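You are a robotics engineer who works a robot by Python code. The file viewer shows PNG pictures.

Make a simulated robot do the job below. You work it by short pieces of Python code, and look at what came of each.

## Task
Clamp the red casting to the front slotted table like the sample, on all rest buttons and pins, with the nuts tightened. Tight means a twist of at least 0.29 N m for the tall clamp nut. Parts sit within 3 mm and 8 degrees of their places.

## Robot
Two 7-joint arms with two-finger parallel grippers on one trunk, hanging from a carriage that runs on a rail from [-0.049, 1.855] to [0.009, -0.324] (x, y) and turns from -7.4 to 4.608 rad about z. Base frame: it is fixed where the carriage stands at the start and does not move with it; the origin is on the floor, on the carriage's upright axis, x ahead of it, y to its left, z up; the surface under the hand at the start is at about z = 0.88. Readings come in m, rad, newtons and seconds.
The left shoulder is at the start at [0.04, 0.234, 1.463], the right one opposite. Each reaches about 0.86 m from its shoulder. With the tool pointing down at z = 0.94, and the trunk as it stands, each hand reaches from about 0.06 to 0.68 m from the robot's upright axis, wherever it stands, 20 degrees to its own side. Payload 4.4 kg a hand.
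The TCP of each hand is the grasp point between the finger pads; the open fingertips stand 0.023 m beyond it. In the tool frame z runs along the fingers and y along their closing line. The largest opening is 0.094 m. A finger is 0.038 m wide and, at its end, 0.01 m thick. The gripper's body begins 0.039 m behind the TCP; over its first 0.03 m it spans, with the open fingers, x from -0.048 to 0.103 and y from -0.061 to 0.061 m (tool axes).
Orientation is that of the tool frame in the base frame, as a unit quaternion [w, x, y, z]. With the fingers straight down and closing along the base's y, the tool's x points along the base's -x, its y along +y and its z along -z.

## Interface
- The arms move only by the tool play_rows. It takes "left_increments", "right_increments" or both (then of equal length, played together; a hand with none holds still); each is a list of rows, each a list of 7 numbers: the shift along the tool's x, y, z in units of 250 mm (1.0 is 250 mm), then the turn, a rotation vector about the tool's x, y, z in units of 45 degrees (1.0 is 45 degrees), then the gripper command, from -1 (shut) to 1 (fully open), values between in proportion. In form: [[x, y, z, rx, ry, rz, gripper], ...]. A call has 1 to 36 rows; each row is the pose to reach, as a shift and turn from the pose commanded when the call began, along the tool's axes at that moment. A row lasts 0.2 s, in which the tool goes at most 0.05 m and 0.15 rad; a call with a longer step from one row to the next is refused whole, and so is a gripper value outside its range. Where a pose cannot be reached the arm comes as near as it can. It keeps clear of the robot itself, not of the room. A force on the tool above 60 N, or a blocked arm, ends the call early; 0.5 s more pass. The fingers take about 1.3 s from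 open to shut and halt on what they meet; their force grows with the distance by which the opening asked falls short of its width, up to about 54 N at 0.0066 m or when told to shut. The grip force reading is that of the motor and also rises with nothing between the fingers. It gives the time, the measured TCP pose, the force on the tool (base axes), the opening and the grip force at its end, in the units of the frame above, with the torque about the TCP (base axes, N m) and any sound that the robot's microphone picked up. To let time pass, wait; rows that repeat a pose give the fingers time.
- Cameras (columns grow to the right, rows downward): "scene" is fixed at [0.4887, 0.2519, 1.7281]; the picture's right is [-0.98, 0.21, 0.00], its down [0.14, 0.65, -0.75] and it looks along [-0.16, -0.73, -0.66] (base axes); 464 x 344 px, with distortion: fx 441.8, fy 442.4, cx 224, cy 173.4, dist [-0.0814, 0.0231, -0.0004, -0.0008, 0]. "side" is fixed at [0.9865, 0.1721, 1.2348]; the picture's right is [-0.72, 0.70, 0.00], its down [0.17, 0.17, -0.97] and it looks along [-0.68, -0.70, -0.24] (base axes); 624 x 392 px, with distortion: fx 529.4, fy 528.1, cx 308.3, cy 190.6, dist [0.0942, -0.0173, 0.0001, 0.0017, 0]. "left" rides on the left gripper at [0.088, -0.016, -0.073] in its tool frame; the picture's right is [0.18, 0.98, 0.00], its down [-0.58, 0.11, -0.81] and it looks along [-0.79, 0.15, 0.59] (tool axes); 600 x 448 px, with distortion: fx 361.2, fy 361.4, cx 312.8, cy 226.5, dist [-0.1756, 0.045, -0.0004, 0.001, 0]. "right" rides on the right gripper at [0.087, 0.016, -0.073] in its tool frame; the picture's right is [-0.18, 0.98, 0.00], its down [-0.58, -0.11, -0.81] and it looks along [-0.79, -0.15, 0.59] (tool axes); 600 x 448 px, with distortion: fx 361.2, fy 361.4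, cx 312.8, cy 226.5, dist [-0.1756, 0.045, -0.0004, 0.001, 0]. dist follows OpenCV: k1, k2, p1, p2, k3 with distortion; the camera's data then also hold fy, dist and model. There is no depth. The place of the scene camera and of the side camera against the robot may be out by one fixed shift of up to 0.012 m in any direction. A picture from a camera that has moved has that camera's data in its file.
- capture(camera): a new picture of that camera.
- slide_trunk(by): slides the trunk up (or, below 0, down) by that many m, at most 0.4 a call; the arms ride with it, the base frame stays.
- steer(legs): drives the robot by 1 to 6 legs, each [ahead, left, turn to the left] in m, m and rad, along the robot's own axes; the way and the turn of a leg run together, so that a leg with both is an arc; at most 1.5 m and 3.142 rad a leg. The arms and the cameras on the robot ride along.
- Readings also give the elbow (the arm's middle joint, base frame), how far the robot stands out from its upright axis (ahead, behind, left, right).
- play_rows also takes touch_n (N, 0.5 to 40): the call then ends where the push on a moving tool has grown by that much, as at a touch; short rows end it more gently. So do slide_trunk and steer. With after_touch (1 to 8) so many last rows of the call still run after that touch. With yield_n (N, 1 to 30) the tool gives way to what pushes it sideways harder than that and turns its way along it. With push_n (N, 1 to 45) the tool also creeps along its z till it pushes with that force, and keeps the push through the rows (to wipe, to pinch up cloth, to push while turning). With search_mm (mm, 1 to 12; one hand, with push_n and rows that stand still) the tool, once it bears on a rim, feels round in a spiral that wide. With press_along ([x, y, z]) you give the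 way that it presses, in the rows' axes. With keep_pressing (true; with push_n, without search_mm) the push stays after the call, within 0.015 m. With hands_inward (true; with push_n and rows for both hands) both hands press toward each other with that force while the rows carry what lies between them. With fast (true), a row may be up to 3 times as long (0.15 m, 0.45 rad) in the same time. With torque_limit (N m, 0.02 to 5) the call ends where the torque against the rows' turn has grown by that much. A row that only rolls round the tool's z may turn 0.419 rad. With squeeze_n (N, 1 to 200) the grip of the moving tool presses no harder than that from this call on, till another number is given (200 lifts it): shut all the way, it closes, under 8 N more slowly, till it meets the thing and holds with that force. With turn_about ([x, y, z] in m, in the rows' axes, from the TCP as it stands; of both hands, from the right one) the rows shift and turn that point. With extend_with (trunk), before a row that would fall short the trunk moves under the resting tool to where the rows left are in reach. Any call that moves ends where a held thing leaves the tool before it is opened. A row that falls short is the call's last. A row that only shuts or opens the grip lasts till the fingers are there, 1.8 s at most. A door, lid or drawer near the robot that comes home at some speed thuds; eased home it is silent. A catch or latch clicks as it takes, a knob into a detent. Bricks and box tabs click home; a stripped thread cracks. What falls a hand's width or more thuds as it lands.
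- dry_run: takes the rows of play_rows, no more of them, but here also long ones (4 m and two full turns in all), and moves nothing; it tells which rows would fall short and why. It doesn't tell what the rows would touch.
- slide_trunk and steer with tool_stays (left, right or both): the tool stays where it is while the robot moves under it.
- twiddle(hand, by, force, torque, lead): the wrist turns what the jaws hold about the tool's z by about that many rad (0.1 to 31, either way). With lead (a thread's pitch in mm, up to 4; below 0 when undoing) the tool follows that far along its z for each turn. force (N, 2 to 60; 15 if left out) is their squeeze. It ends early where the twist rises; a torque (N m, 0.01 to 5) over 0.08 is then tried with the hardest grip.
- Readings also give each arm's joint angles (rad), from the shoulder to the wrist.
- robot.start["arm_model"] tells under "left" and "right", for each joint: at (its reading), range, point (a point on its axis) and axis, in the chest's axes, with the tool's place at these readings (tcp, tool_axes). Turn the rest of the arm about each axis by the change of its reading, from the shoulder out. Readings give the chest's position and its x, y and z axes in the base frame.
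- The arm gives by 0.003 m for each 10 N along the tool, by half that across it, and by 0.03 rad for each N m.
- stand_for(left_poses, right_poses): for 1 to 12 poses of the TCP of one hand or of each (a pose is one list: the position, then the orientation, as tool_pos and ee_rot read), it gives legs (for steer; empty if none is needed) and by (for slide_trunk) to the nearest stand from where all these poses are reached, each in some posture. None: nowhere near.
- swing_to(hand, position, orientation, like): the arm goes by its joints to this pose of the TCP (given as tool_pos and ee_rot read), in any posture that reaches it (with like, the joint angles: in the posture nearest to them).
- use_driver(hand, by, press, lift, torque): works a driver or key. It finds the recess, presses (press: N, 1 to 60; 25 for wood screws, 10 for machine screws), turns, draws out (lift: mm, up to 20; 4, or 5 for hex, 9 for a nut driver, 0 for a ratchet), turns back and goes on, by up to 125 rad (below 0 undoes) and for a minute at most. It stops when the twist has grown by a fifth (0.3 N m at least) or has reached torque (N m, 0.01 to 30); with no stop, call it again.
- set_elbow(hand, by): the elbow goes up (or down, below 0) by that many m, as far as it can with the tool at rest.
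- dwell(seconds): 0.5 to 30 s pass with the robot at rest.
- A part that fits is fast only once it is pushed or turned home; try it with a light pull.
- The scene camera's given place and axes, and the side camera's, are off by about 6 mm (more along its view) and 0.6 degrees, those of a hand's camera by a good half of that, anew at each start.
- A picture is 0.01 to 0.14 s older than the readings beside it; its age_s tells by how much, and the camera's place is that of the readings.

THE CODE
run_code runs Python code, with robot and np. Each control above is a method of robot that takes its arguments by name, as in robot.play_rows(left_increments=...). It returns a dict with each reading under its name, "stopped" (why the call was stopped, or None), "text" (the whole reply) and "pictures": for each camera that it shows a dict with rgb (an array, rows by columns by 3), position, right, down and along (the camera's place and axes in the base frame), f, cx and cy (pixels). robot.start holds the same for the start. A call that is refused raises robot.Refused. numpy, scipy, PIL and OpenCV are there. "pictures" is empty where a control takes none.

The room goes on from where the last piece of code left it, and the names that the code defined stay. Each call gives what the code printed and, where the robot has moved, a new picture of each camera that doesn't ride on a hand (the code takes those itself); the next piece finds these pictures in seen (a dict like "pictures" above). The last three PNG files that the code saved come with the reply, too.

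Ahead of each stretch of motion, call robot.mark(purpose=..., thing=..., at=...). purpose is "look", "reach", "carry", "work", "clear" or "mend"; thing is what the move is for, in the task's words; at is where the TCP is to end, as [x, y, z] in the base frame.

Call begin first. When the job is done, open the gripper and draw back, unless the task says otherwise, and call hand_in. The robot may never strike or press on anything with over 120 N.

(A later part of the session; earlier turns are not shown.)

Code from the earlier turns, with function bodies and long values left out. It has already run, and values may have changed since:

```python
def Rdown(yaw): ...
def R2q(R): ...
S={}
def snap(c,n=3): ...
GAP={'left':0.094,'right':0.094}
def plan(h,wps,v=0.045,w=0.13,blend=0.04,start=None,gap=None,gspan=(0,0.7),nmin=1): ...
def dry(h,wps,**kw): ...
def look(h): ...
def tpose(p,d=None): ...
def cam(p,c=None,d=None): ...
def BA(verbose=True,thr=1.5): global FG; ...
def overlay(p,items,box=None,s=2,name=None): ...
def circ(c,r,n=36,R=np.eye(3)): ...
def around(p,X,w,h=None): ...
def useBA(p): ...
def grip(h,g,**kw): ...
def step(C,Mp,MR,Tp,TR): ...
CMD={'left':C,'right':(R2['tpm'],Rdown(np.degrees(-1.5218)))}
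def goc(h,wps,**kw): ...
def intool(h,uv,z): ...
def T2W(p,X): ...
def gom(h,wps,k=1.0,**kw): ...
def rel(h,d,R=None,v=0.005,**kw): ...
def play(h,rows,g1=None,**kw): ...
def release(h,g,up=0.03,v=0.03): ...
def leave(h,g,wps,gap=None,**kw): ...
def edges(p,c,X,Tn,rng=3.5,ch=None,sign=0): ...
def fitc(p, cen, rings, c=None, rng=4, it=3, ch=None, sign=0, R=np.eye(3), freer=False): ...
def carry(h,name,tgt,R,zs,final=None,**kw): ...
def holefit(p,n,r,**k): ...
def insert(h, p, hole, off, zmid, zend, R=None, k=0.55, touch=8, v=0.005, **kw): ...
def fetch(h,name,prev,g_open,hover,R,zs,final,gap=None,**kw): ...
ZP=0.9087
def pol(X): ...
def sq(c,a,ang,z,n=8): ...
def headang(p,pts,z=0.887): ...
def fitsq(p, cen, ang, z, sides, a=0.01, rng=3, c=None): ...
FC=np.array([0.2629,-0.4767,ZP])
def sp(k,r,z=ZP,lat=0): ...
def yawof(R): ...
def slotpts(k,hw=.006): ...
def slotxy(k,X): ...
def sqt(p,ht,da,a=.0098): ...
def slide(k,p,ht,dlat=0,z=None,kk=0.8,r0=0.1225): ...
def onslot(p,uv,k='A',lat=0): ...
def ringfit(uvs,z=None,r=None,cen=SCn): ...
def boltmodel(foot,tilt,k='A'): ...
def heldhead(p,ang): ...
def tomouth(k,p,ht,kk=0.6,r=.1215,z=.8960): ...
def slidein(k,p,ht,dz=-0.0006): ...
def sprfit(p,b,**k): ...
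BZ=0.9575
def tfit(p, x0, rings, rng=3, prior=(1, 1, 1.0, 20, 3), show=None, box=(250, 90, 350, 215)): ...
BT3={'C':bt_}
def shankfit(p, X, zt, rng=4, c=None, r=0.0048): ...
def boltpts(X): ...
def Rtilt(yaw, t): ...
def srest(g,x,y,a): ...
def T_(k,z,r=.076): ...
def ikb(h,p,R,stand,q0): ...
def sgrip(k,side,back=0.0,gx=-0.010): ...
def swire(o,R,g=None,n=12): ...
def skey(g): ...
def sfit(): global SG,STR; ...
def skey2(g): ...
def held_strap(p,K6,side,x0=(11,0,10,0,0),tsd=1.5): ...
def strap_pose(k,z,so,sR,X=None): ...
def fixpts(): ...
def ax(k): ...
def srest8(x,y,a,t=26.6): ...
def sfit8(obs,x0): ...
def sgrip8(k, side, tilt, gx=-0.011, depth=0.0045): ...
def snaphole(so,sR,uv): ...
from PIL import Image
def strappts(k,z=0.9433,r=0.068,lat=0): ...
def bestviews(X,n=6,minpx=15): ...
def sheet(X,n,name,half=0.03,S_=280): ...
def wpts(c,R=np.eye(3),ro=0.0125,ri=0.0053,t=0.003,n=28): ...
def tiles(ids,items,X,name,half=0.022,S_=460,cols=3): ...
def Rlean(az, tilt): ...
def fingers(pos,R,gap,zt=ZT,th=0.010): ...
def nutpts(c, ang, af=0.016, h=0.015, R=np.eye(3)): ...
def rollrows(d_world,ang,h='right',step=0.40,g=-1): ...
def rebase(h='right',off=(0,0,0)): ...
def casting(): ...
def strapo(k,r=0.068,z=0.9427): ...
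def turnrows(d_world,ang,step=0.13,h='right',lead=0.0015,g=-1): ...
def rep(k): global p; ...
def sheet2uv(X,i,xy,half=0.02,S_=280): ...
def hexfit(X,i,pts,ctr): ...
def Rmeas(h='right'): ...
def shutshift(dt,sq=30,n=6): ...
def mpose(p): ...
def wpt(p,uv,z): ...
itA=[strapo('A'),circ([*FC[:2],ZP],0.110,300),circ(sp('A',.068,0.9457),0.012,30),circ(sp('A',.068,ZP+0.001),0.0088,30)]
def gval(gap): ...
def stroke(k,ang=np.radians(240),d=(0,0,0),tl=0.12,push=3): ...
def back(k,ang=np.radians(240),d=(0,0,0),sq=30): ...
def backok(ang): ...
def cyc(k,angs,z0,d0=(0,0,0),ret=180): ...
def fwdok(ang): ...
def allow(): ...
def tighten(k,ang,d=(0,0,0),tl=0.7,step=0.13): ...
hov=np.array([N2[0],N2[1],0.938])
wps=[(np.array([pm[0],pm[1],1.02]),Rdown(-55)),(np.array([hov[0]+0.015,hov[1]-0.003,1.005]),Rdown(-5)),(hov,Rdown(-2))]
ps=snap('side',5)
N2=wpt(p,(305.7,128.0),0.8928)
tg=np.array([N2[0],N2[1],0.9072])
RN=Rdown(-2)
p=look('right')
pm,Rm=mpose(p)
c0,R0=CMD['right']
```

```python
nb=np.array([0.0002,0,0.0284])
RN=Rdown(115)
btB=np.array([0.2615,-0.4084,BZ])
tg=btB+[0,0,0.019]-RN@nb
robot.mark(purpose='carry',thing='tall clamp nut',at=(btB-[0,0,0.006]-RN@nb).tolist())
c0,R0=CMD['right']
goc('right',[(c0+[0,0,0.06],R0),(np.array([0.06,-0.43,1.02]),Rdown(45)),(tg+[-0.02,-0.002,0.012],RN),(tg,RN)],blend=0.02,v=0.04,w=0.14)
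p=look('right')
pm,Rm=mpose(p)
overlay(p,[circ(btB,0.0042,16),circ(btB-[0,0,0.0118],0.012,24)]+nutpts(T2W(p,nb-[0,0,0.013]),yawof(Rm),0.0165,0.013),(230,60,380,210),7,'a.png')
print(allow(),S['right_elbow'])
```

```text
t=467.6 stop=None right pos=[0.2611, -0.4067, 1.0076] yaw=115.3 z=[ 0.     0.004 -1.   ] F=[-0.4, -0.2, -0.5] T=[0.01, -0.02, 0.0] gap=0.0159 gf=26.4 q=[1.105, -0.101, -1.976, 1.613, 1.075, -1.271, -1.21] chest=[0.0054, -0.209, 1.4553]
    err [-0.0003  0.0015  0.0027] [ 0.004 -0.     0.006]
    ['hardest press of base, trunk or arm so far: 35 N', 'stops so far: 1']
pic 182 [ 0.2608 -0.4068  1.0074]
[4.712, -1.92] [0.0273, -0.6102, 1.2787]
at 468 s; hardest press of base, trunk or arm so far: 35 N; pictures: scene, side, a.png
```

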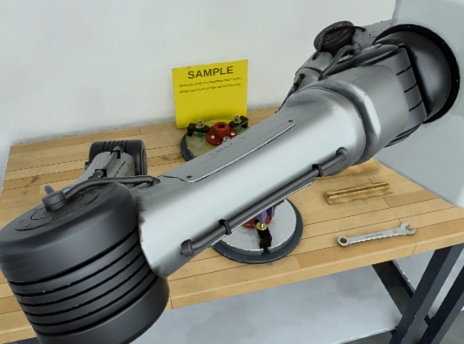

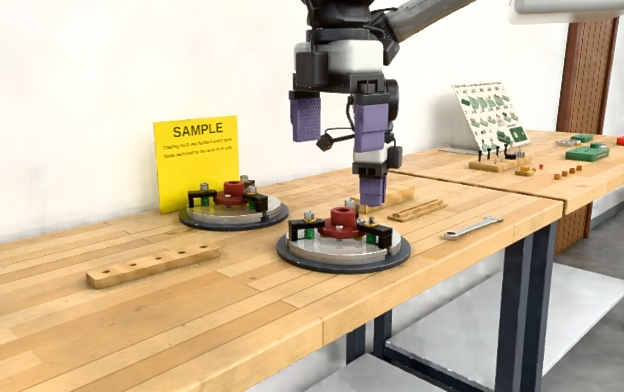

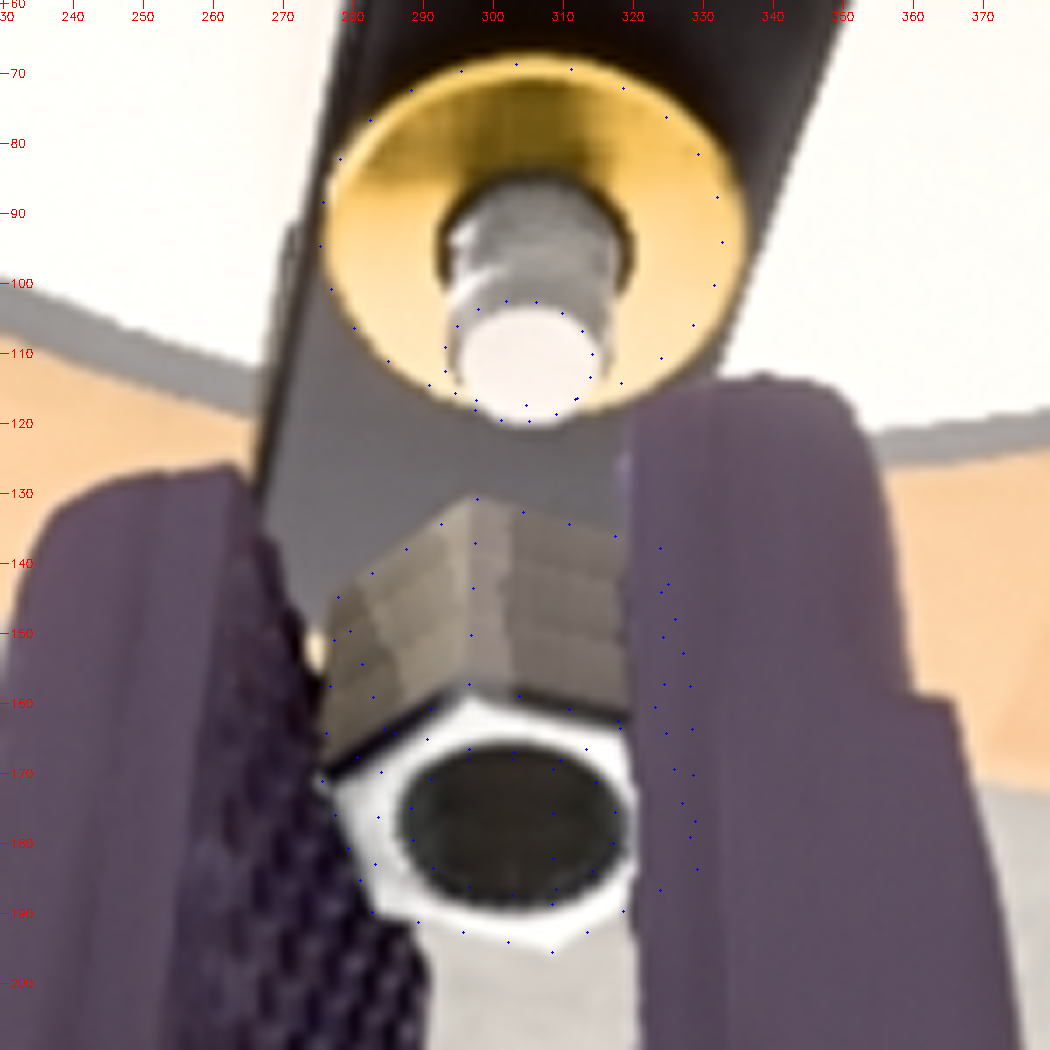

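```python
btB=wpt(p,(305.0,111.6),BZ); print(btB,slotxy('B',btB))
RN=CMD['right'][1]
tg=btB+[0,0,0.003]-RN@nb
gom('right',[(tg+[0,0,0.005],None),(tg,None)],k=0.55,v=0.007,blend=0.002)
p=look('right')
pm,Rm=mpose(p)
print(pm+Rm@nb-btB)
overlay(p,[circ(btB,0.0042,16),circ(btB-[0,0,0.0118],0.012,24),circ(btB-[0,0,0.0118],0.0049,16)],(230,60,380,210),7,'a.png')
```

```text
[ 0.2611 -0.4083  0.9575] [0.0684 0.0001 0.9575]
t=468.9 stop=None right pos=[0.2617, -0.4067, 0.9887] yaw=115.3 z=[ 0.     0.004 -1.   ] F=[-0.3, -0.4, -0.2] T=[-0.02, -0.04, 0.03] gap=0.0159 gf=26.5 q=[1.073, -0.11, -1.995, 1.564, 1.056, -1.243, -1.229] chest=[0.0054, -0.209, 1.4553]
    err [0.0003 0.0022 0.0012] [ 0.004 -0.     0.006]
    ['hardest press of base, trunk or arm so far: 35 N', 'stops so far: 1']
pic 183 [ 0.2614 -0.407   0.9884]
[0.0005 0.0014 0.0027]
at 469 s; hardest press of base, trunk or arm so far: 35 N; pictures: scene, side, a.png
```

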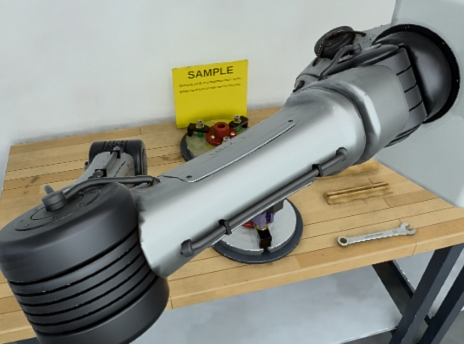

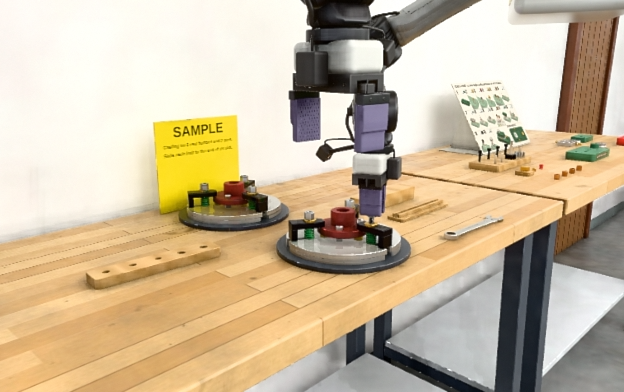

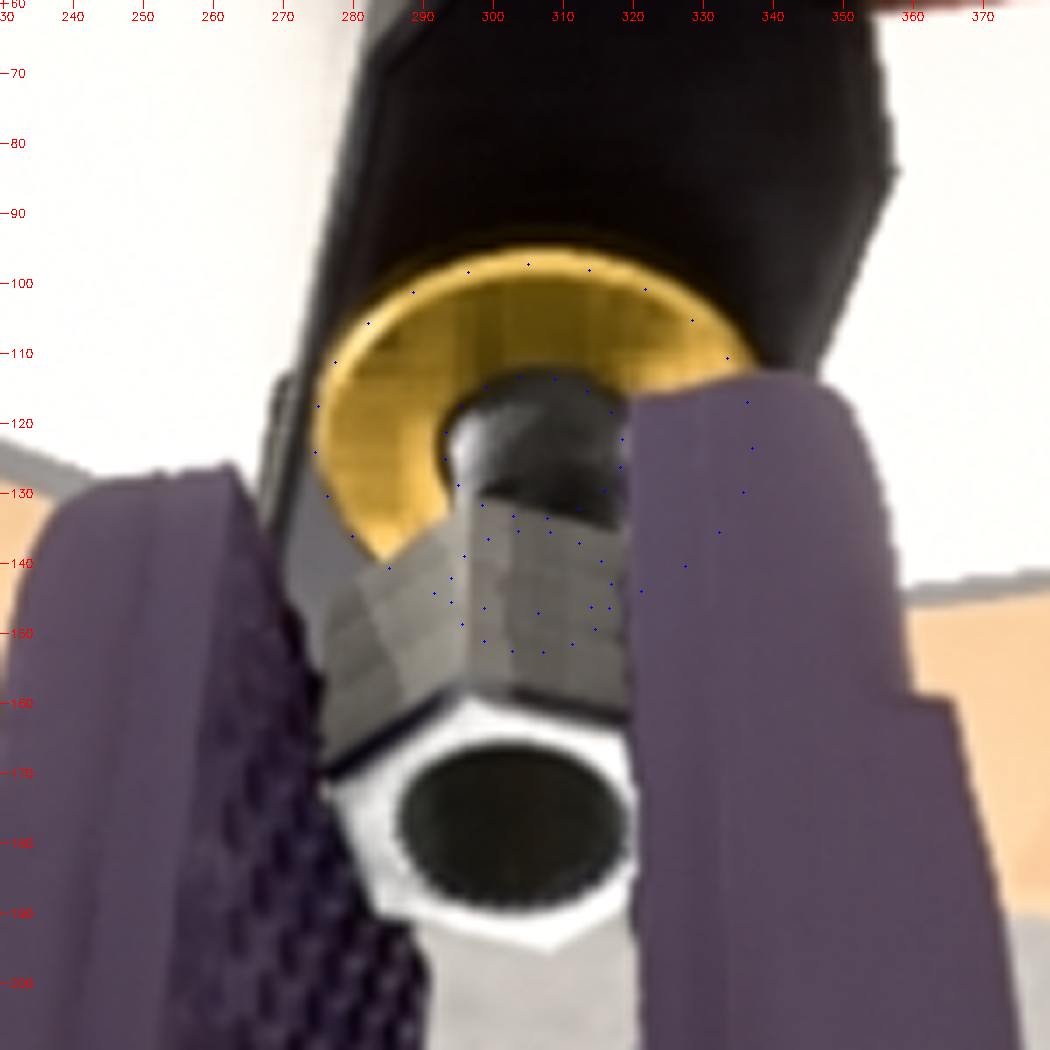

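```python
c0=CMD['right'][0].copy()
d=np.array([-0.0006,-0.0013,0])
goc('right',[(c0+d,None),(c0+d+[0,0,-0.012],None)],v=0.002,blend=0.0004,touch_n=3)
p=look('right')
pm,Rm=mpose(p)
print(pm+Rm@nb-btB, slotxy('B',pm+Rm@nb), slotxy('B',pm), slotxy('B',CMD['right'][0]), allow())
itB=[strapo('B'),circ([*FC[:2],ZP],0.110,300),circ(sp('B',.068,0.9457),0.012,30),circ(sp('B',.068,ZP+0.001),0.0088,30)]
tiles([p],itB,sp('B',0.068,0.935),'a.png',half=0.045,S_=900,cols=1)
```

```text
t=471.2 stop=stopped in row 9 (right hand): the force on the tool changed by as much as was asked; the commanded pose now lies on the row's line, as far along as the tool got right pos=[0.2601, -0.4086, 0.9806] yaw=115.3 z=[ 0.     0.004 -1.   ] F=[0.7, 0.2, 0.4] T=[-0.01, 0.01, -0.02] gap=0.0159 gf=26.5 q=[1.063, -0.106, -2.004, 1.545, 1.047, -1.23, -1.239] chest=[0.0054, -0.209, 1.4553]
    err [-0.0007  0.0016  0.    ] [ 0.004 -0.     0.006]
    ['hardest press of base, trunk or arm so far: 35 N', 'stops so far: 1']
pic 184 [ 0.2604 -0.409   0.9798]
[-0.0008 -0.0005 -0.0057] [0.0679 0.0009 0.9518] [0.068  0.001  0.9802] [0.0665 0.0005 0.9806] [4.538, -1.92]
at 471 s; hardest press of base, trunk or arm so far: 35 N; pictures: scene, side, a.png
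```

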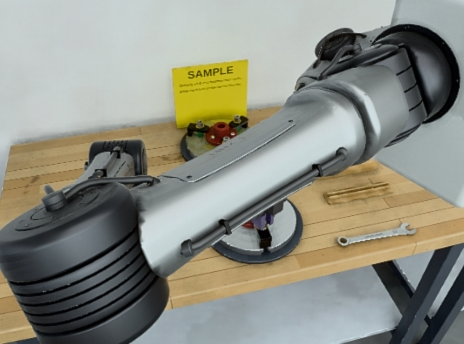

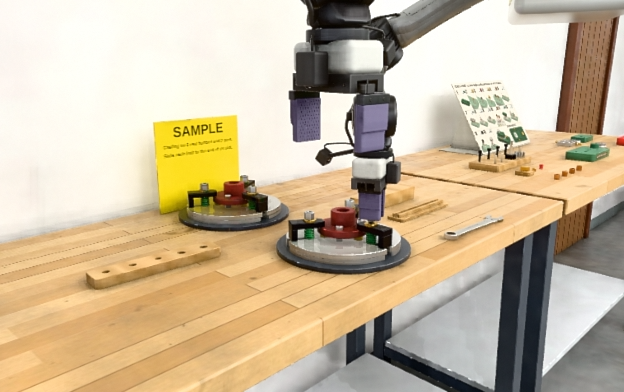

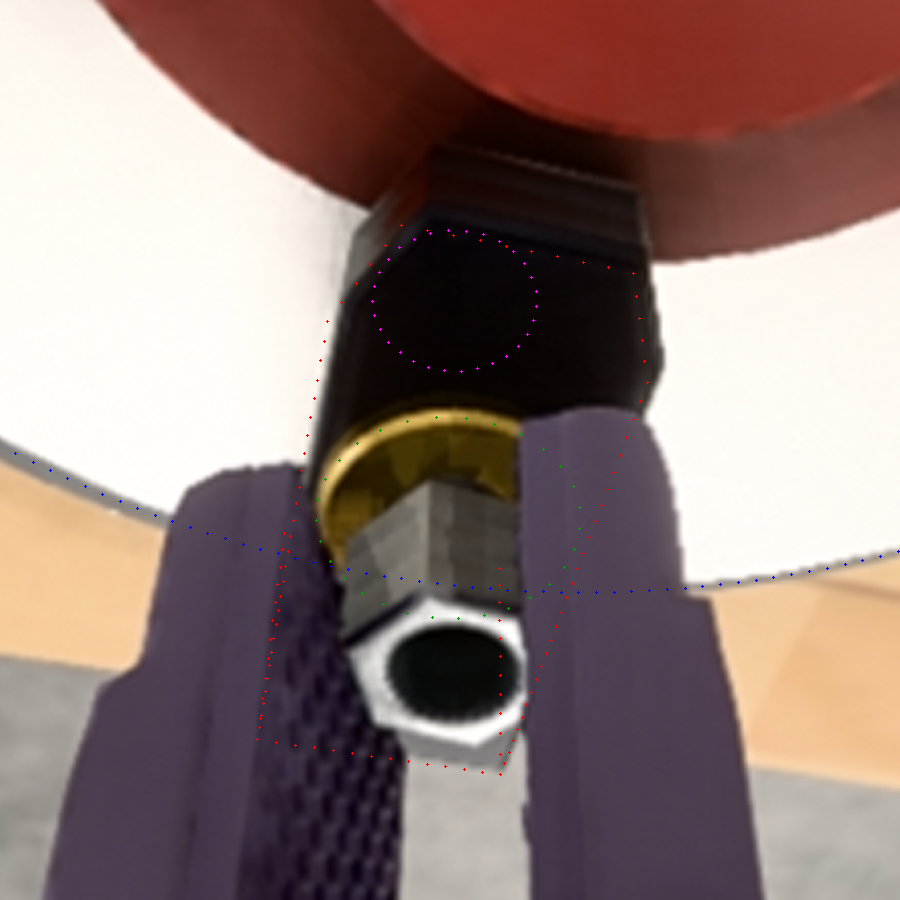

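```python
er,el=[np.array(v) for v in ax('B')]
robot.mark(purpose='work',thing='tall clamp nut',at=[0.2612,-0.4087,0.974])
ok=cyc('B',[205],0.9802,0.0007*er-0.0004*el,ret=240)
if ok: ok=cyc('B',[180,180],0.9802)
print(ok)
tiles([p],itB,sp('B',0.068,0.935),'a.png',half=0.045,S_=900,cols=1)
```

```text
t=474.0 stop=None right pos=[0.262, -0.4089, 0.9786] yaw=-90.2 z=[-0.003  0.006 -1.   ] F=[-0.4, -0.2, 3.6] T=[-0.02, 0.05, 0.02] gap=0.0159 gf=25.8 q=[0.389, -0.079, -1.232, 1.539, 0.349, -1.738, 1.763] chest=[0.0054, -0.2091, 1.4554]
pic 185 [ 0.2618 -0.4088  0.9784]
TCP [ 0.0678 -0.0008  0.9786] [ 0.0679 -0.0006  0.9784] ["right joints allow a turn about the tool's z of: [0.873, -5.411]"]
   turned 205.5 total 205.5
   elbow [-0.0609, -0.4608, 1.1154]
   z err mm -0.84
t=478.4 stop=None right pos=[0.2622, -0.4086, 0.9797] yaw=150.1 z=[-0.002  0.007 -1.   ] F=[-0.1, 0.2, 0.0] T=[-0.01, 0.0, -0.01] gap=0.0165 gf=26.7 q=[1.119, -0.14, -2.068, 1.541, 1.103, -1.168, -1.81] chest=[0.0045, -0.2103, 1.4558]
pic 186 [ 0.262  -0.4085  0.9801]
TCP [ 0.0681 -0.001   0.9797] [ 0.0682 -0.0008  0.9801] ["right joints allow a turn about the tool's z of: [5.061, -1.222]"]
t=481.0 stop=None right pos=[0.2621, -0.4087, 0.9806] yaw=-30.0 z=[-0.003  0.003 -1.   ] F=[-1.2, -0.6, 0.3] T=[-0.04, 0.01, 0.02] gap=0.0164 gf=26.7 q=[0.583, -0.035, -1.456, 1.541, 0.579, -1.641, 0.92] chest=[0.0045, -0.2104, 1.4558]
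pic 187 [ 0.2618 -0.4083  0.9799]
TCP [ 0.068  -0.0009  0.9806] [ 0.0685 -0.0006  0.9799] ["right joints allow a turn about the tool's z of: [1.745, -4.363]"]
   turned 180.1 total 385.6
   elbow [-0.0471, -0.5168, 1.1461]
   z err mm 1.65
t=485.0 stop=None right pos=[0.2617, -0.4084, 0.977] yaw=150.3 z=[ 0.002  0.006 -1.   ] F=[0.6, 0.0, 0.8] T=[0.0, -0.01, 0.01] gap=0.0165 gf=25.4 q=[1.093, -0.129, -2.047, 1.534, 1.075, -1.187, -1.829] chest=[0.0067, -0.21, 1.4568]
pic 188 [ 0.2617 -0.4086  0.9774]
TCP [ 0.0683 -0.0005  0.977 ] [ 0.0681 -0.0004  0.9774] ["right joints allow a turn about the tool's z of: [4.887, -1.222]"]
t=487.5 stop=None right pos=[0.2599, -0.4076, 0.9769] yaw=-29.9 z=[-0.005  0.003 -1.   ] F=[-1.8, 0.4, 3.1] T=[0.01, 0.18, -0.02] gap=0.0162 gf=32.3 q=[0.546, -0.04, -1.417, 1.531, 0.539, -1.653, 0.88] chest=[0.0064, -0.2099, 1.4568]
pic 189 [ 0.2609 -0.4077  0.9764]
TCP [0.0692 0.0013 0.9769] [0.0691 0.0003 0.9764] ["right joints allow a turn about the tool's z of: [1.571, -4.363]"]
   turned 180.2 total 565.8
   elbow [-0.0506, -0.5087, 1.1399]
   z err mm -1.19
t=492.0 stop=None right pos=[0.2624, -0.407, 0.977] yaw=150.1 z=[ 0.002  0.001 -1.   ] F=[0.1, -1.0, -0.7] T=[-0.01, -0.03, -0.03] gap=0.0166 gf=26.7 q=[1.07, -0.119, -2.023, 1.536, 1.051, -1.213, -1.833] chest=[0.0067, -0.21, 1.4566]
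pic 190 [ 0.2621 -0.4077  0.9771]
TCP [ 0.0697 -0.0012  0.977 ] [ 0.069  -0.0009  0.9771] ["right joints allow a turn about the tool's z of: [4.712, -1.222]"]
True
at 492 s; hardest press of base, trunk or arm so far: 35 N; pictures: scene, side, a.png
```

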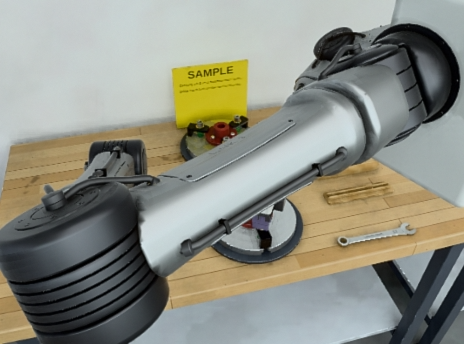

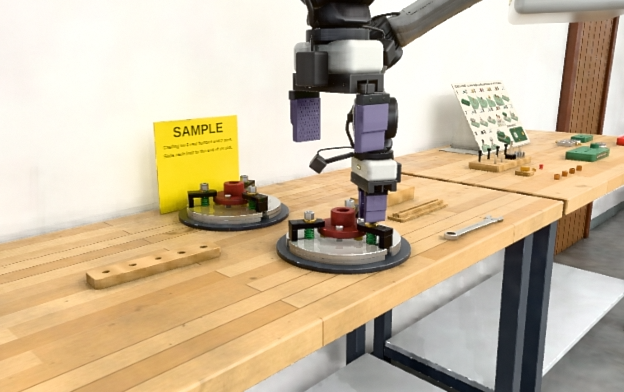

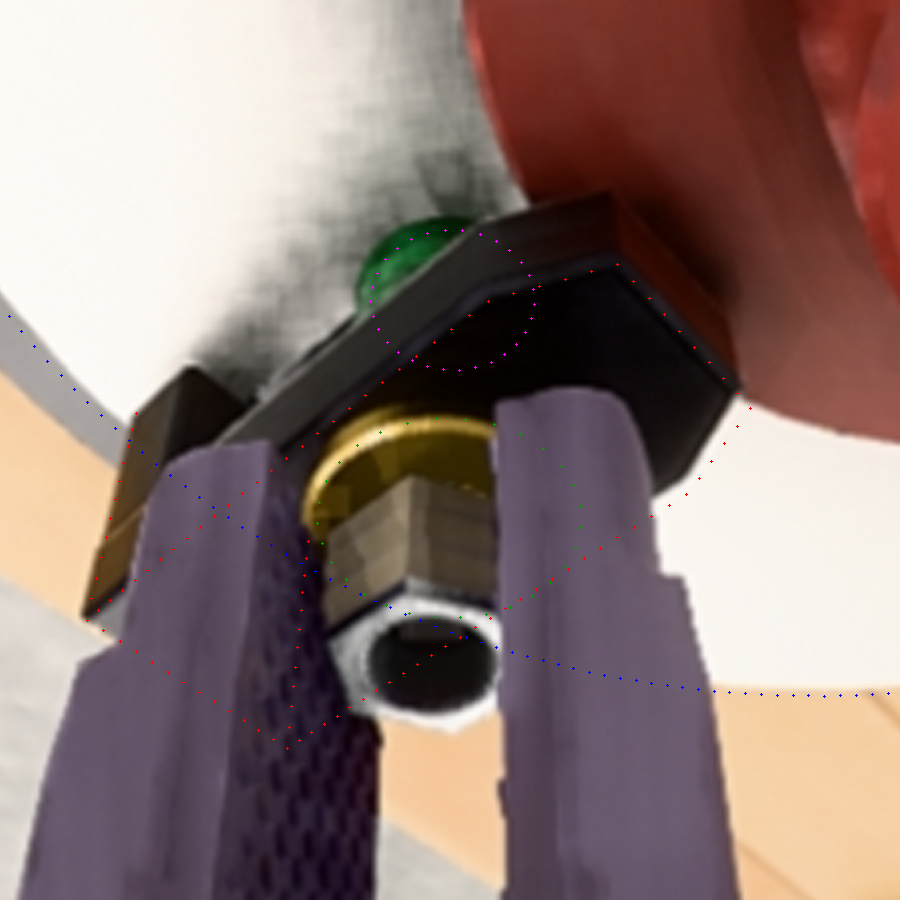

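```python
ok=cyc('B',[200],0.9795,-0.0010*er,ret=240)
if ok: ok=cyc('B',[200,190],0.9795)
print(ok)
tiles([p],itB,sp('B',0.068,0.935),'a.png',half=0.045,S_=900,cols=1)
```

```text
t=494.7 stop=None right pos=[0.2618, -0.4089, 0.976] yaw=-50.1 z=[-0.006  0.001 -1.   ] F=[-2.3, 0.3, 2.7] T=[-0.05, 0.13, 0.02] gap=0.0165 gf=26.4 q=[0.443, -0.065, -1.295, 1.527, 0.415, -1.71, 1.121] chest=[0.0065, -0.2099, 1.4567]
pic 191 [ 0.2621 -0.4087  0.9764]
TCP [ 0.0678 -0.0006  0.976 ] [ 0.068  -0.0008  0.9764] ["right joints allow a turn about the tool's z of: [1.047, -4.712]"]
   turned 200.1 total 765.9
   elbow [-0.0576, -0.4785, 1.1244]
   z err mm -0.11
t=499.3 stop=None right pos=[0.2618, -0.4083, 0.9771] yaw=-170.0 z=[-0.003  0.01  -1.   ] F=[0.0, -0.7, 0.8] T=[-0.03, 0.0, 0.02] gap=0.0166 gf=25.9 q=[1.133, -0.152, -2.096, 1.529, 1.121, -1.14, -2.503] chest=[0.0067, -0.21, 1.4569]
pic 192 [ 0.2621 -0.4087  0.9767]
TCP [ 0.0684 -0.0006  0.9771] [ 0.068  -0.0009  0.9767] ["right joints allow a turn about the tool's z of: [5.236, -0.524]"]
t=502.1 stop=None right pos=[0.2624, -0.4088, 0.975] yaw=-10.0 z=[-0.006  0.003 -1.   ] F=[-2.3, -1.2, 0.7] T=[-0.09, 0.1, 0.0] gap=0.0165 gf=25.9 q=[0.555, -0.04, -1.428, 1.529, 0.546, -1.648, 0.539] chest=[0.0066, -0.2102, 1.4569]
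pic 193 [ 0.2624 -0.4085  0.9761]
TCP [ 0.0679 -0.0012  0.975 ] [ 0.0682 -0.0011  0.9761] ["right joints allow a turn about the tool's z of: [1.571, -4.014]"]
   turned 200.0 total 965.9
   elbow [-0.0503, -0.5101, 1.1403]
   z err mm 0.05
t=506.2 stop=None right pos=[0.2624, -0.4088, 0.9746] yaw=170.2 z=[ 0.002  0.004 -1.   ] F=[-0.1, -0.2, 0.4] T=[-0.05, 0.03, 0.04] gap=0.0165 gf=26.6 q=[1.07, -0.119, -2.025, 1.534, 1.052, -1.208, -2.19] chest=[0.0067, -0.21, 1.4567]
pic 194 [ 0.2623 -0.409   0.9756]
TCP [ 0.0679 -0.0012  0.9746] [ 0.0677 -0.0011  0.9756] ["right joints allow a turn about the tool's z of: [4.712, -0.873]"]
t=508.9 stop=None right pos=[0.2622, -0.4093, 0.9749] yaw=-20.0 z=[ 0.001  0.006 -1.   ] F=[-0.3, -0.1, 2.8] T=[-0.03, 0.03, 0.02] gap=0.0165 gf=26.9 q=[0.487, -0.049, -1.351, 1.529, 0.471, -1.679, 0.648] chest=[0.0066, -0.2101, 1.4567]
pic 195 [ 0.262  -0.4089  0.9748]
TCP [ 0.0674 -0.0009  0.9749] [ 0.0678 -0.0008  0.9748] ["right joints allow a turn about the tool's z of: [1.222, -4.189]"]
   turned 190.3 total 1156.2
   elbow [-0.0561, -0.4917, 1.1296]
   z err mm 0.15
t=512.7 stop=None right pos=[0.2617, -0.4083, 0.9771] yaw=160.1 z=[-0.002  0.    -1.   ] F=[0.1, -0.1, 0.8] T=[-0.01, -0.02, -0.02] gap=0.0166 gf=27.1 q=[1.028, -0.103, -1.977, 1.529, 1.018, -1.253, -2.04] chest=[0.0067, -0.21, 1.4565]
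pic 196 [ 0.262  -0.4085  0.9763]
TCP [ 0.0684 -0.0005  0.9771] [ 0.0682 -0.0007  0.9763] ["right joints allow a turn about the tool's z of: [4.538, -1.047]"]
True
at 513 s; hardest press of base, trunk or arm so far: 35 N; pictures: scene, side, a.png
```

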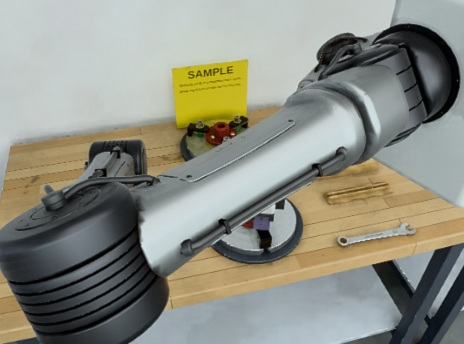

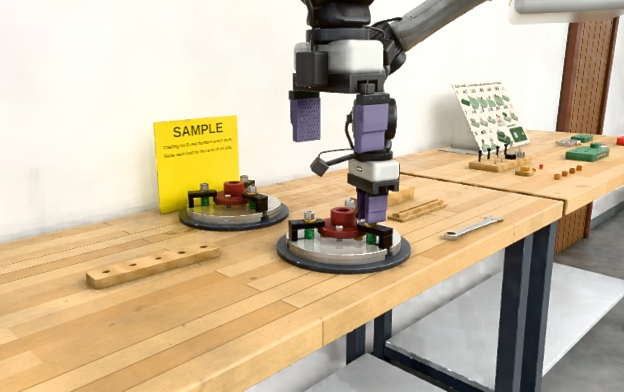

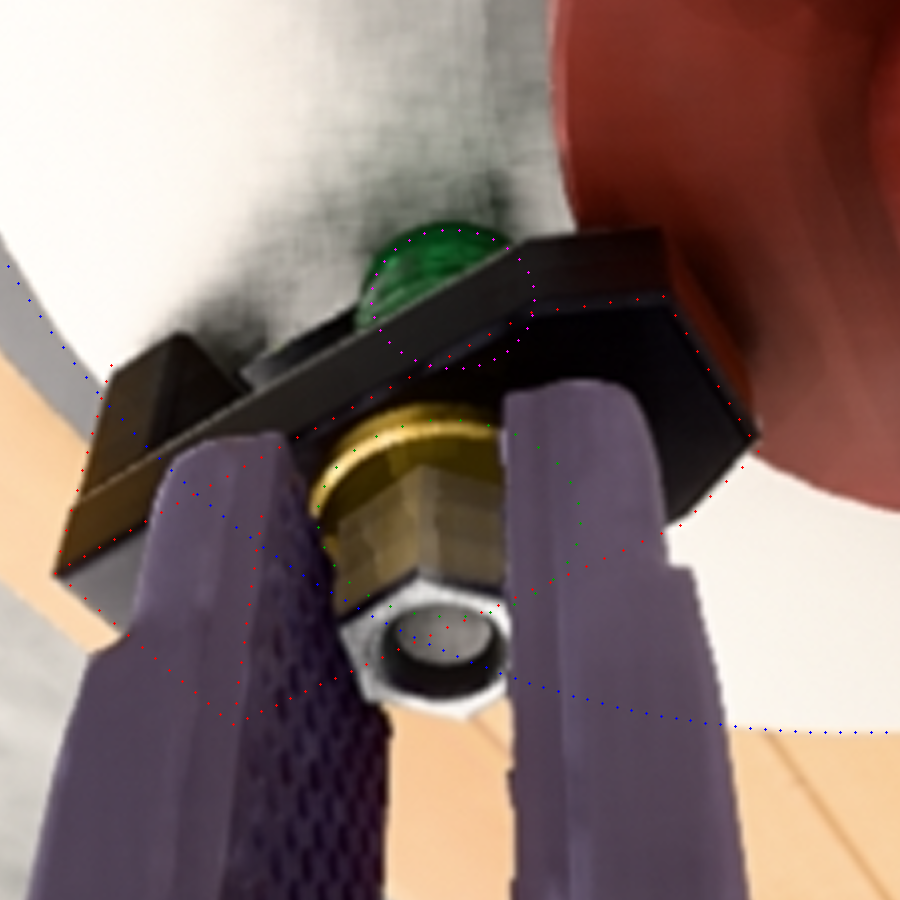

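```python
r=stroke('B',ang=np.radians(190),tl=0.3)
zm=mpose(p)[0][2]
if r['stopped'] is None and backok(np.radians(190)):
    r=back('B',ang=np.radians(180),d=[0,0,float(np.clip(0.0005+(0.9735-zm),-0.002,0.002))],sq=200)
tiles([p],itB,sp('B',0.068,0.935),'a.png',half=0.045,S_=900,cols=1)
```

```text
t=515.4 stop=None right pos=[0.2609, -0.4075, 0.9761] yaw=-29.9 z=[-0.003  0.003 -1.   ] F=[-3.7, 1.5, 1.7] T=[0.0, 0.01, 0.04] gap=0.0165 gf=26.8 q=[0.429, -0.065, -1.285, 1.531, 0.4, -1.71, 0.759] chest=[0.0063, -0.2099, 1.4565]
pic 197 [ 0.2609 -0.4073  0.9758]
TCP [0.0692 0.0003 0.9761] [0.0694 0.0003 0.9758] ["right joints allow a turn about the tool's z of: [1.047, -4.363]"]
   turned 190.0 total 1346.2
t=519.8 stop=None right pos=[0.2616, -0.4081, 0.9735] yaw=150.3 z=[ 0.001  0.002 -1.   ] F=[-0.4, -0.5, 1.0] T=[-0.02, 0.0, 0.01] gap=0.0159 gf=54.3 q=[0.983, -0.087, -1.934, 1.522, 0.976, -1.288, -1.899] chest=[0.0066, -0.2101, 1.4571]
pic 198 [ 0.2621 -0.4085  0.973 ]
TCP [ 0.0686 -0.0004  0.9735] [ 0.0682 -0.0009  0.973 ] ["right joints allow a turn about the tool's z of: [4.189, -1.222]"]
at 520 s; hardest press of base, trunk or arm so far: 35 N; pictures: scene, side, a.png
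```

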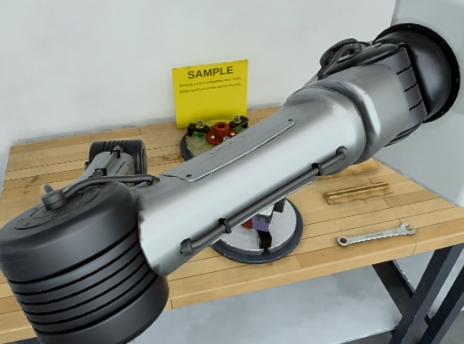

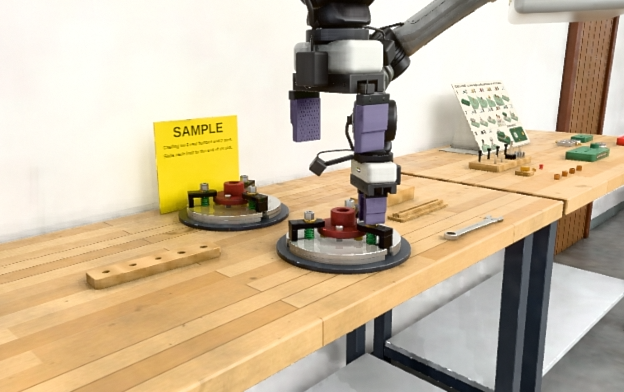

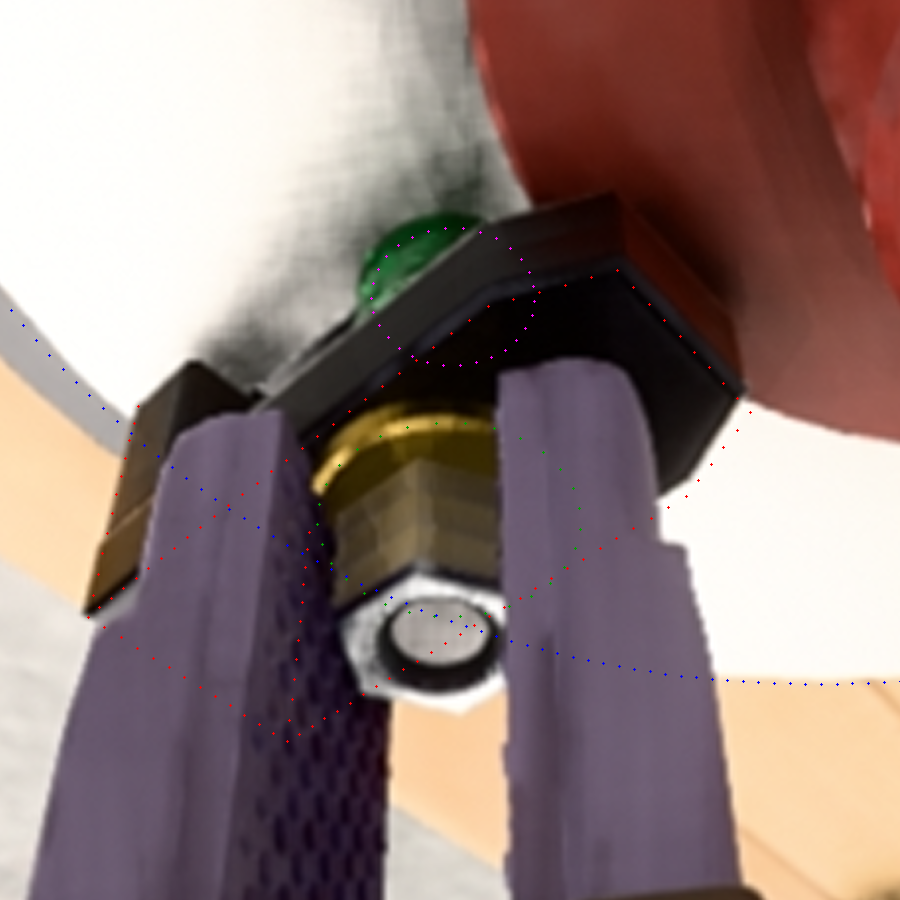

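```python
r=tighten('B',180)
tiles([p],itB,sp('B',0.068,0.935),'a.png',half=0.045,S_=900,cols=1)
```

```text
t=525.2 stop=None right pos=[0.2599, -0.4079, 0.972] yaw=-29.0 z=[-0.004  0.009 -1.   ] F=[-4.4, 0.8, 0.5] T=[0.02, 0.04, 0.56] gap=0.0162 gf=54.2 q=[0.431, -0.063, -1.288, 1.522, 0.408, -1.7, 0.744] chest=[0.0063, -0.2098, 1.4564]
pic 199 [ 0.2601 -0.4077  0.972 ]
TCP [0.0689 0.0013 0.972 ] [0.069  0.0011 0.972 ] ["right joints allow a turn about the tool's z of: [1.047, -4.363]"]
   turned 179.3 total 1525.6
at 525 s; hardest press of base, trunk or arm so far: 35 N; pictures: scene, side, a.png
```

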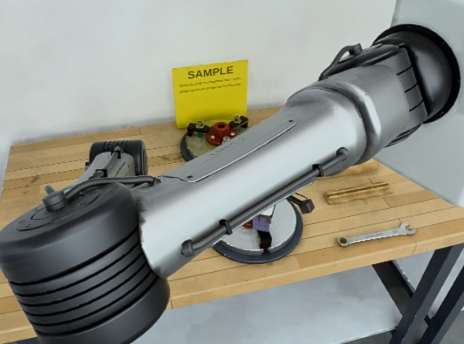

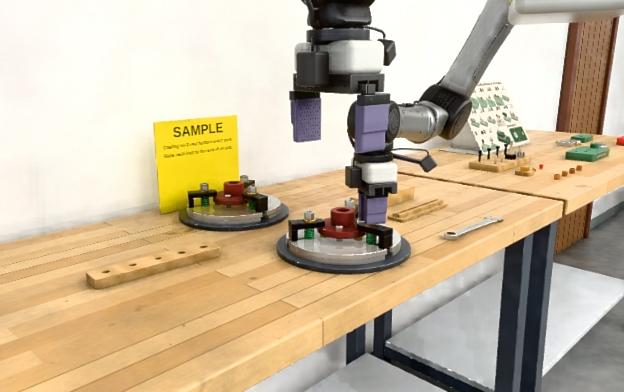

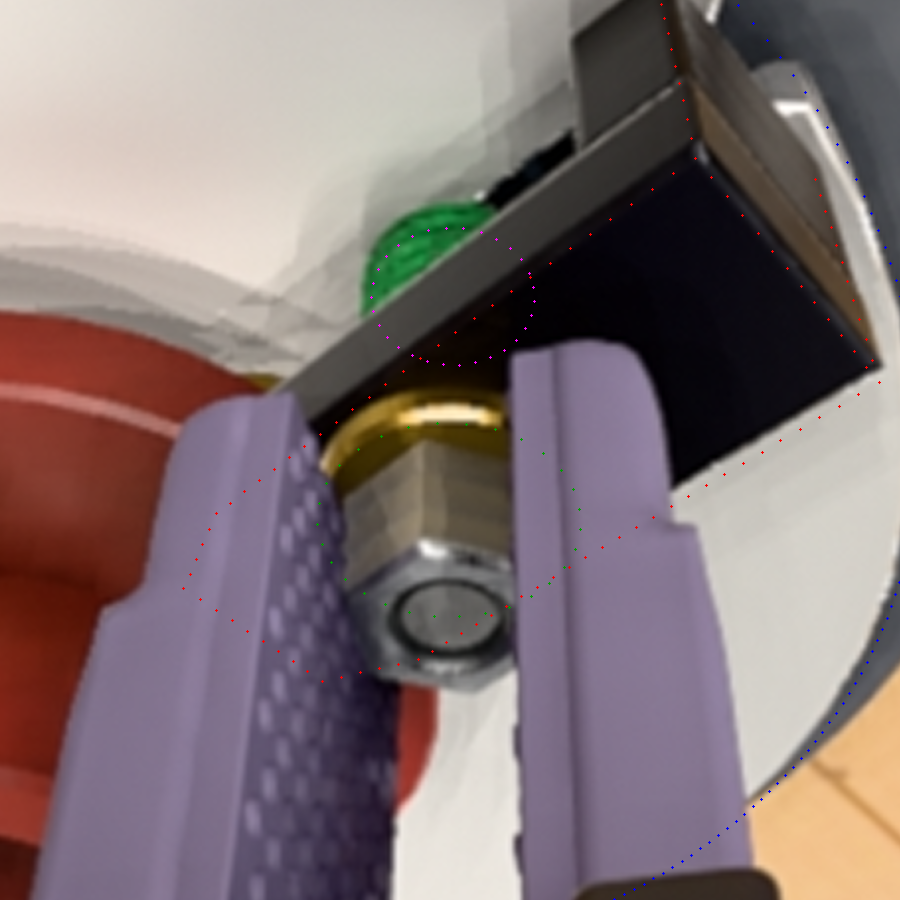

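```python
GAP['right']=0.0
end=np.array([0.165,-0.395,1.14])
robot.mark(purpose='clear',thing='tall clamp nut',at=end.tolist())
grip('right',0.032)
p=look('right'); tiles([p],itB,sp('B',0.068,0.935),'b.png',half=0.045,S_=900,cols=1)
pm,Rm=mpose(p); CMD['right']=(pm,Rm)
wps=[(np.array([pm[0],pm[1],1.04]),Rdown(-29)),(end,Rdown(-32))]
rows=plan('right',wps,start=CMD['right'])
dry('right',wps,start=CMD['right'])
goc('right',wps,blend=0.03,gap=0.094,gspan=(0.25,0.9))
p=look('right')
overlay(p,[],(100,0,520,300),3,'a.png')
ps=snap('side',6)
overlay(ps,[],(170,170,420,280),6,'c.png')
```

```text
t=526.8 stop=None right pos=[0.26, -0.408, 0.972] yaw=-29.2 z=[-0.006  0.01  -1.   ] F=[0.4, 0.3, -0.1] T=[0.01, 0.04, 0.0] gap=0.0319 gf=0.0 q=[0.429, -0.063, -1.288, 1.524, 0.408, -1.702, 0.747] chest=[0.0067, -0.21, 1.4563]
    err [-0.0012  0.0025 -0.0111] [0.01  0.006 0.014]
    ['hardest press of base, trunk or arm so far: 35 N', 'stops so far: 1']
pic 200 [ 0.2605 -0.4075  0.9724]
7 every row is in reach
t=528.5 stop=None right pos=[0.1662, -0.3923, 1.14] yaw=-32.6 z=[ 0.008 -0.007 -1.   ] F=[0.3, -0.1, 0.3] T=[0.01, 0.03, -0.01] gap=0.0939 gf=0.0 q=[0.742, 0.105, -1.445, 2.18, 0.84, -2.011, 1.335] chest=[0.0067, -0.21, 1.4564]
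    err [ 0.0012  0.0027 -0.    ] [-0.007 -0.009 -0.011]
    ['hardest press of base, trunk or arm so far: 35 N', 'stops so far: 1']
pic 201 [ 0.1666 -0.3923  1.1401]
at 529 s; hardest press of base, trunk or arm so far: 35 N; pictures: scene, side, b.png, a.png, c.png
```

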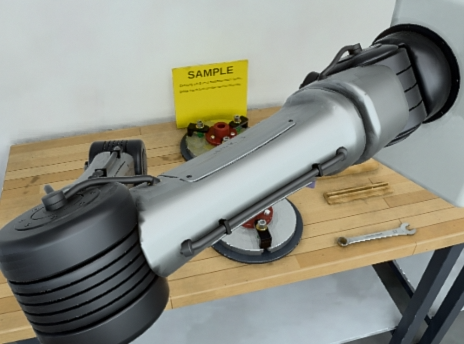

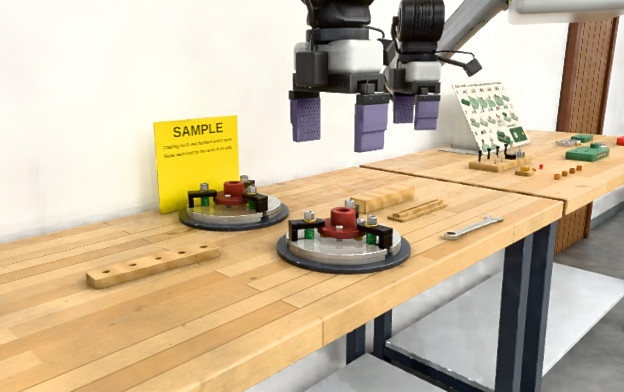

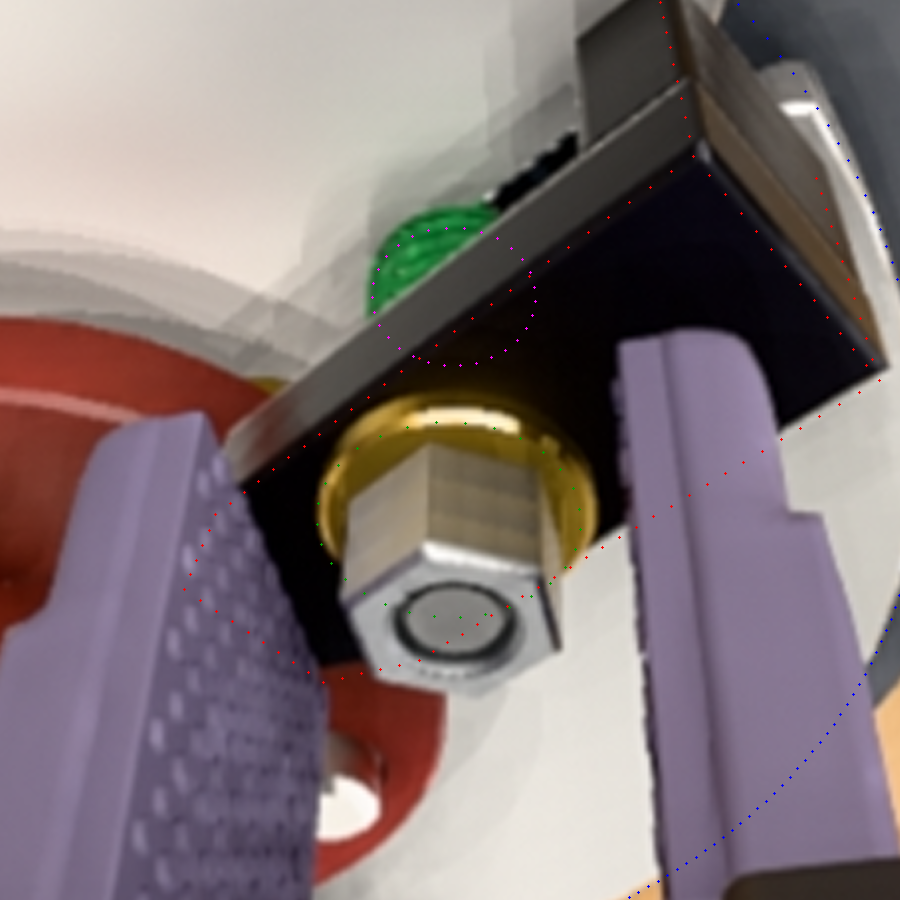

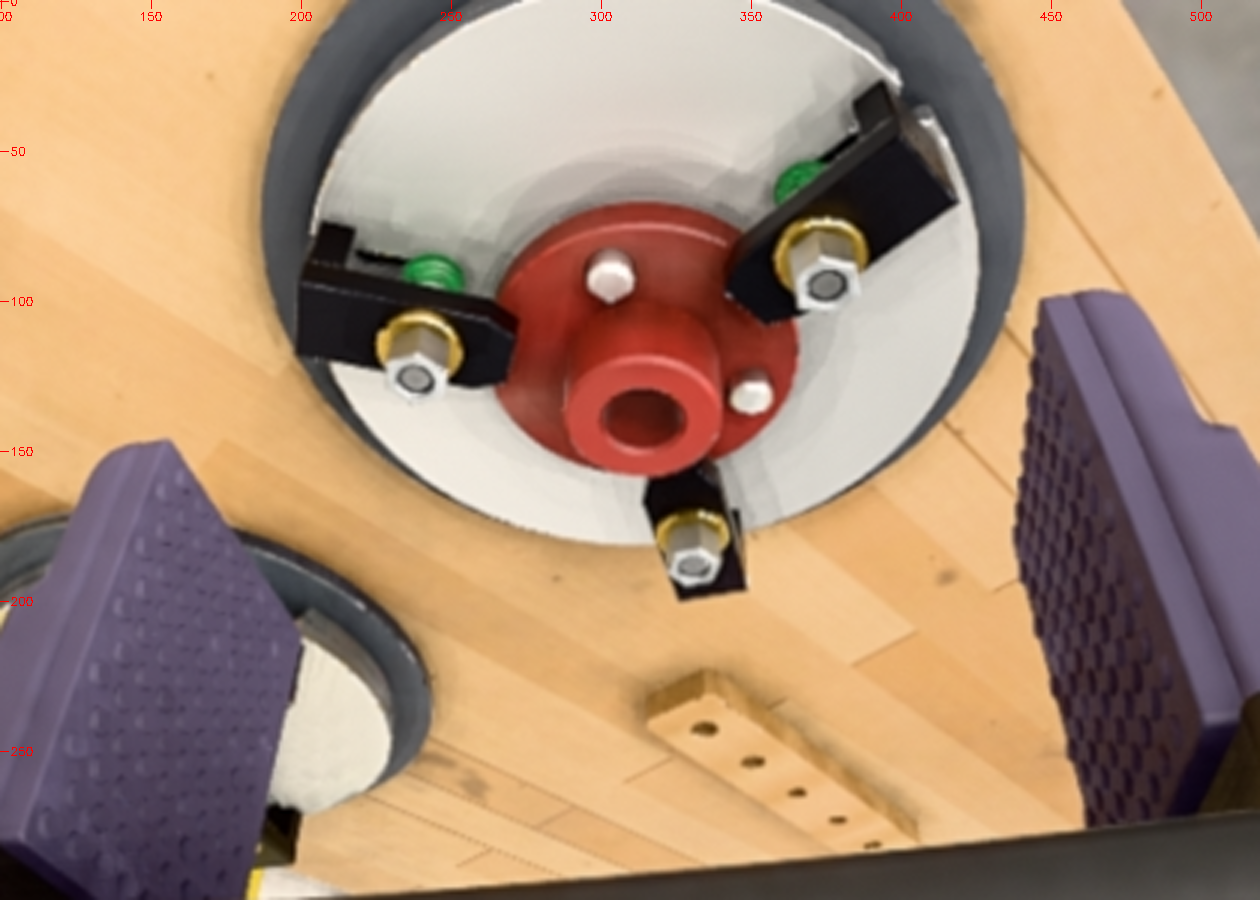

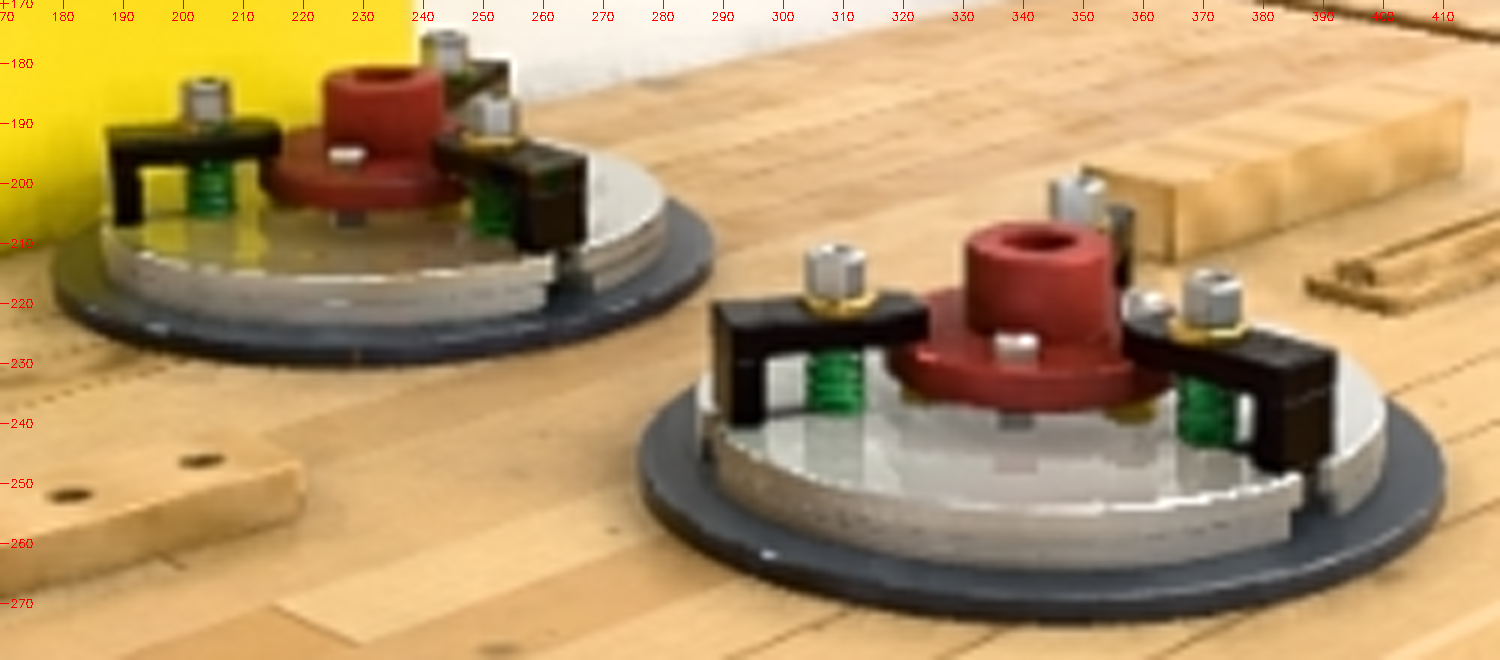

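```python
for k,uv in (('C',(238.3,126.7)),('B',(375.5,95.0)),('A',(331.0,188.0))):
    print(k,slotxy(k,wpt(p,uv,0.9585)))
overlay(p,[strapo('A'),strapo('B'),strapo('C'),circ([*FC[:2],ZP],0.110,200)],(180,0,450,215),5,'a.png')
s0=robot.start['pictures']['side']['rgb']
Image.fromarray(np.vstack([s0[60:330],ps['rgb'][60:330].astype(np.uint8)])).resize((1560,1350),Image.BICUBIC).save('b.png')
pc=snap('scene',4)
Image.fromarray(np.hstack([robot.start['pictures']['scene']['rgb'],pc['rgb'].astype(np.uint8)])).resize((1856,688),Image.BICUBIC).save('c.png')
```

```text
C [0.0682 0.0022 0.9585]
B [ 0.0686 -0.0009  0.9585]
A [0.0685 0.0002 0.9585]
at 529 s; hardest press of base, trunk or arm so far: 35 N; pictures: a.png, b.png, c.png
```

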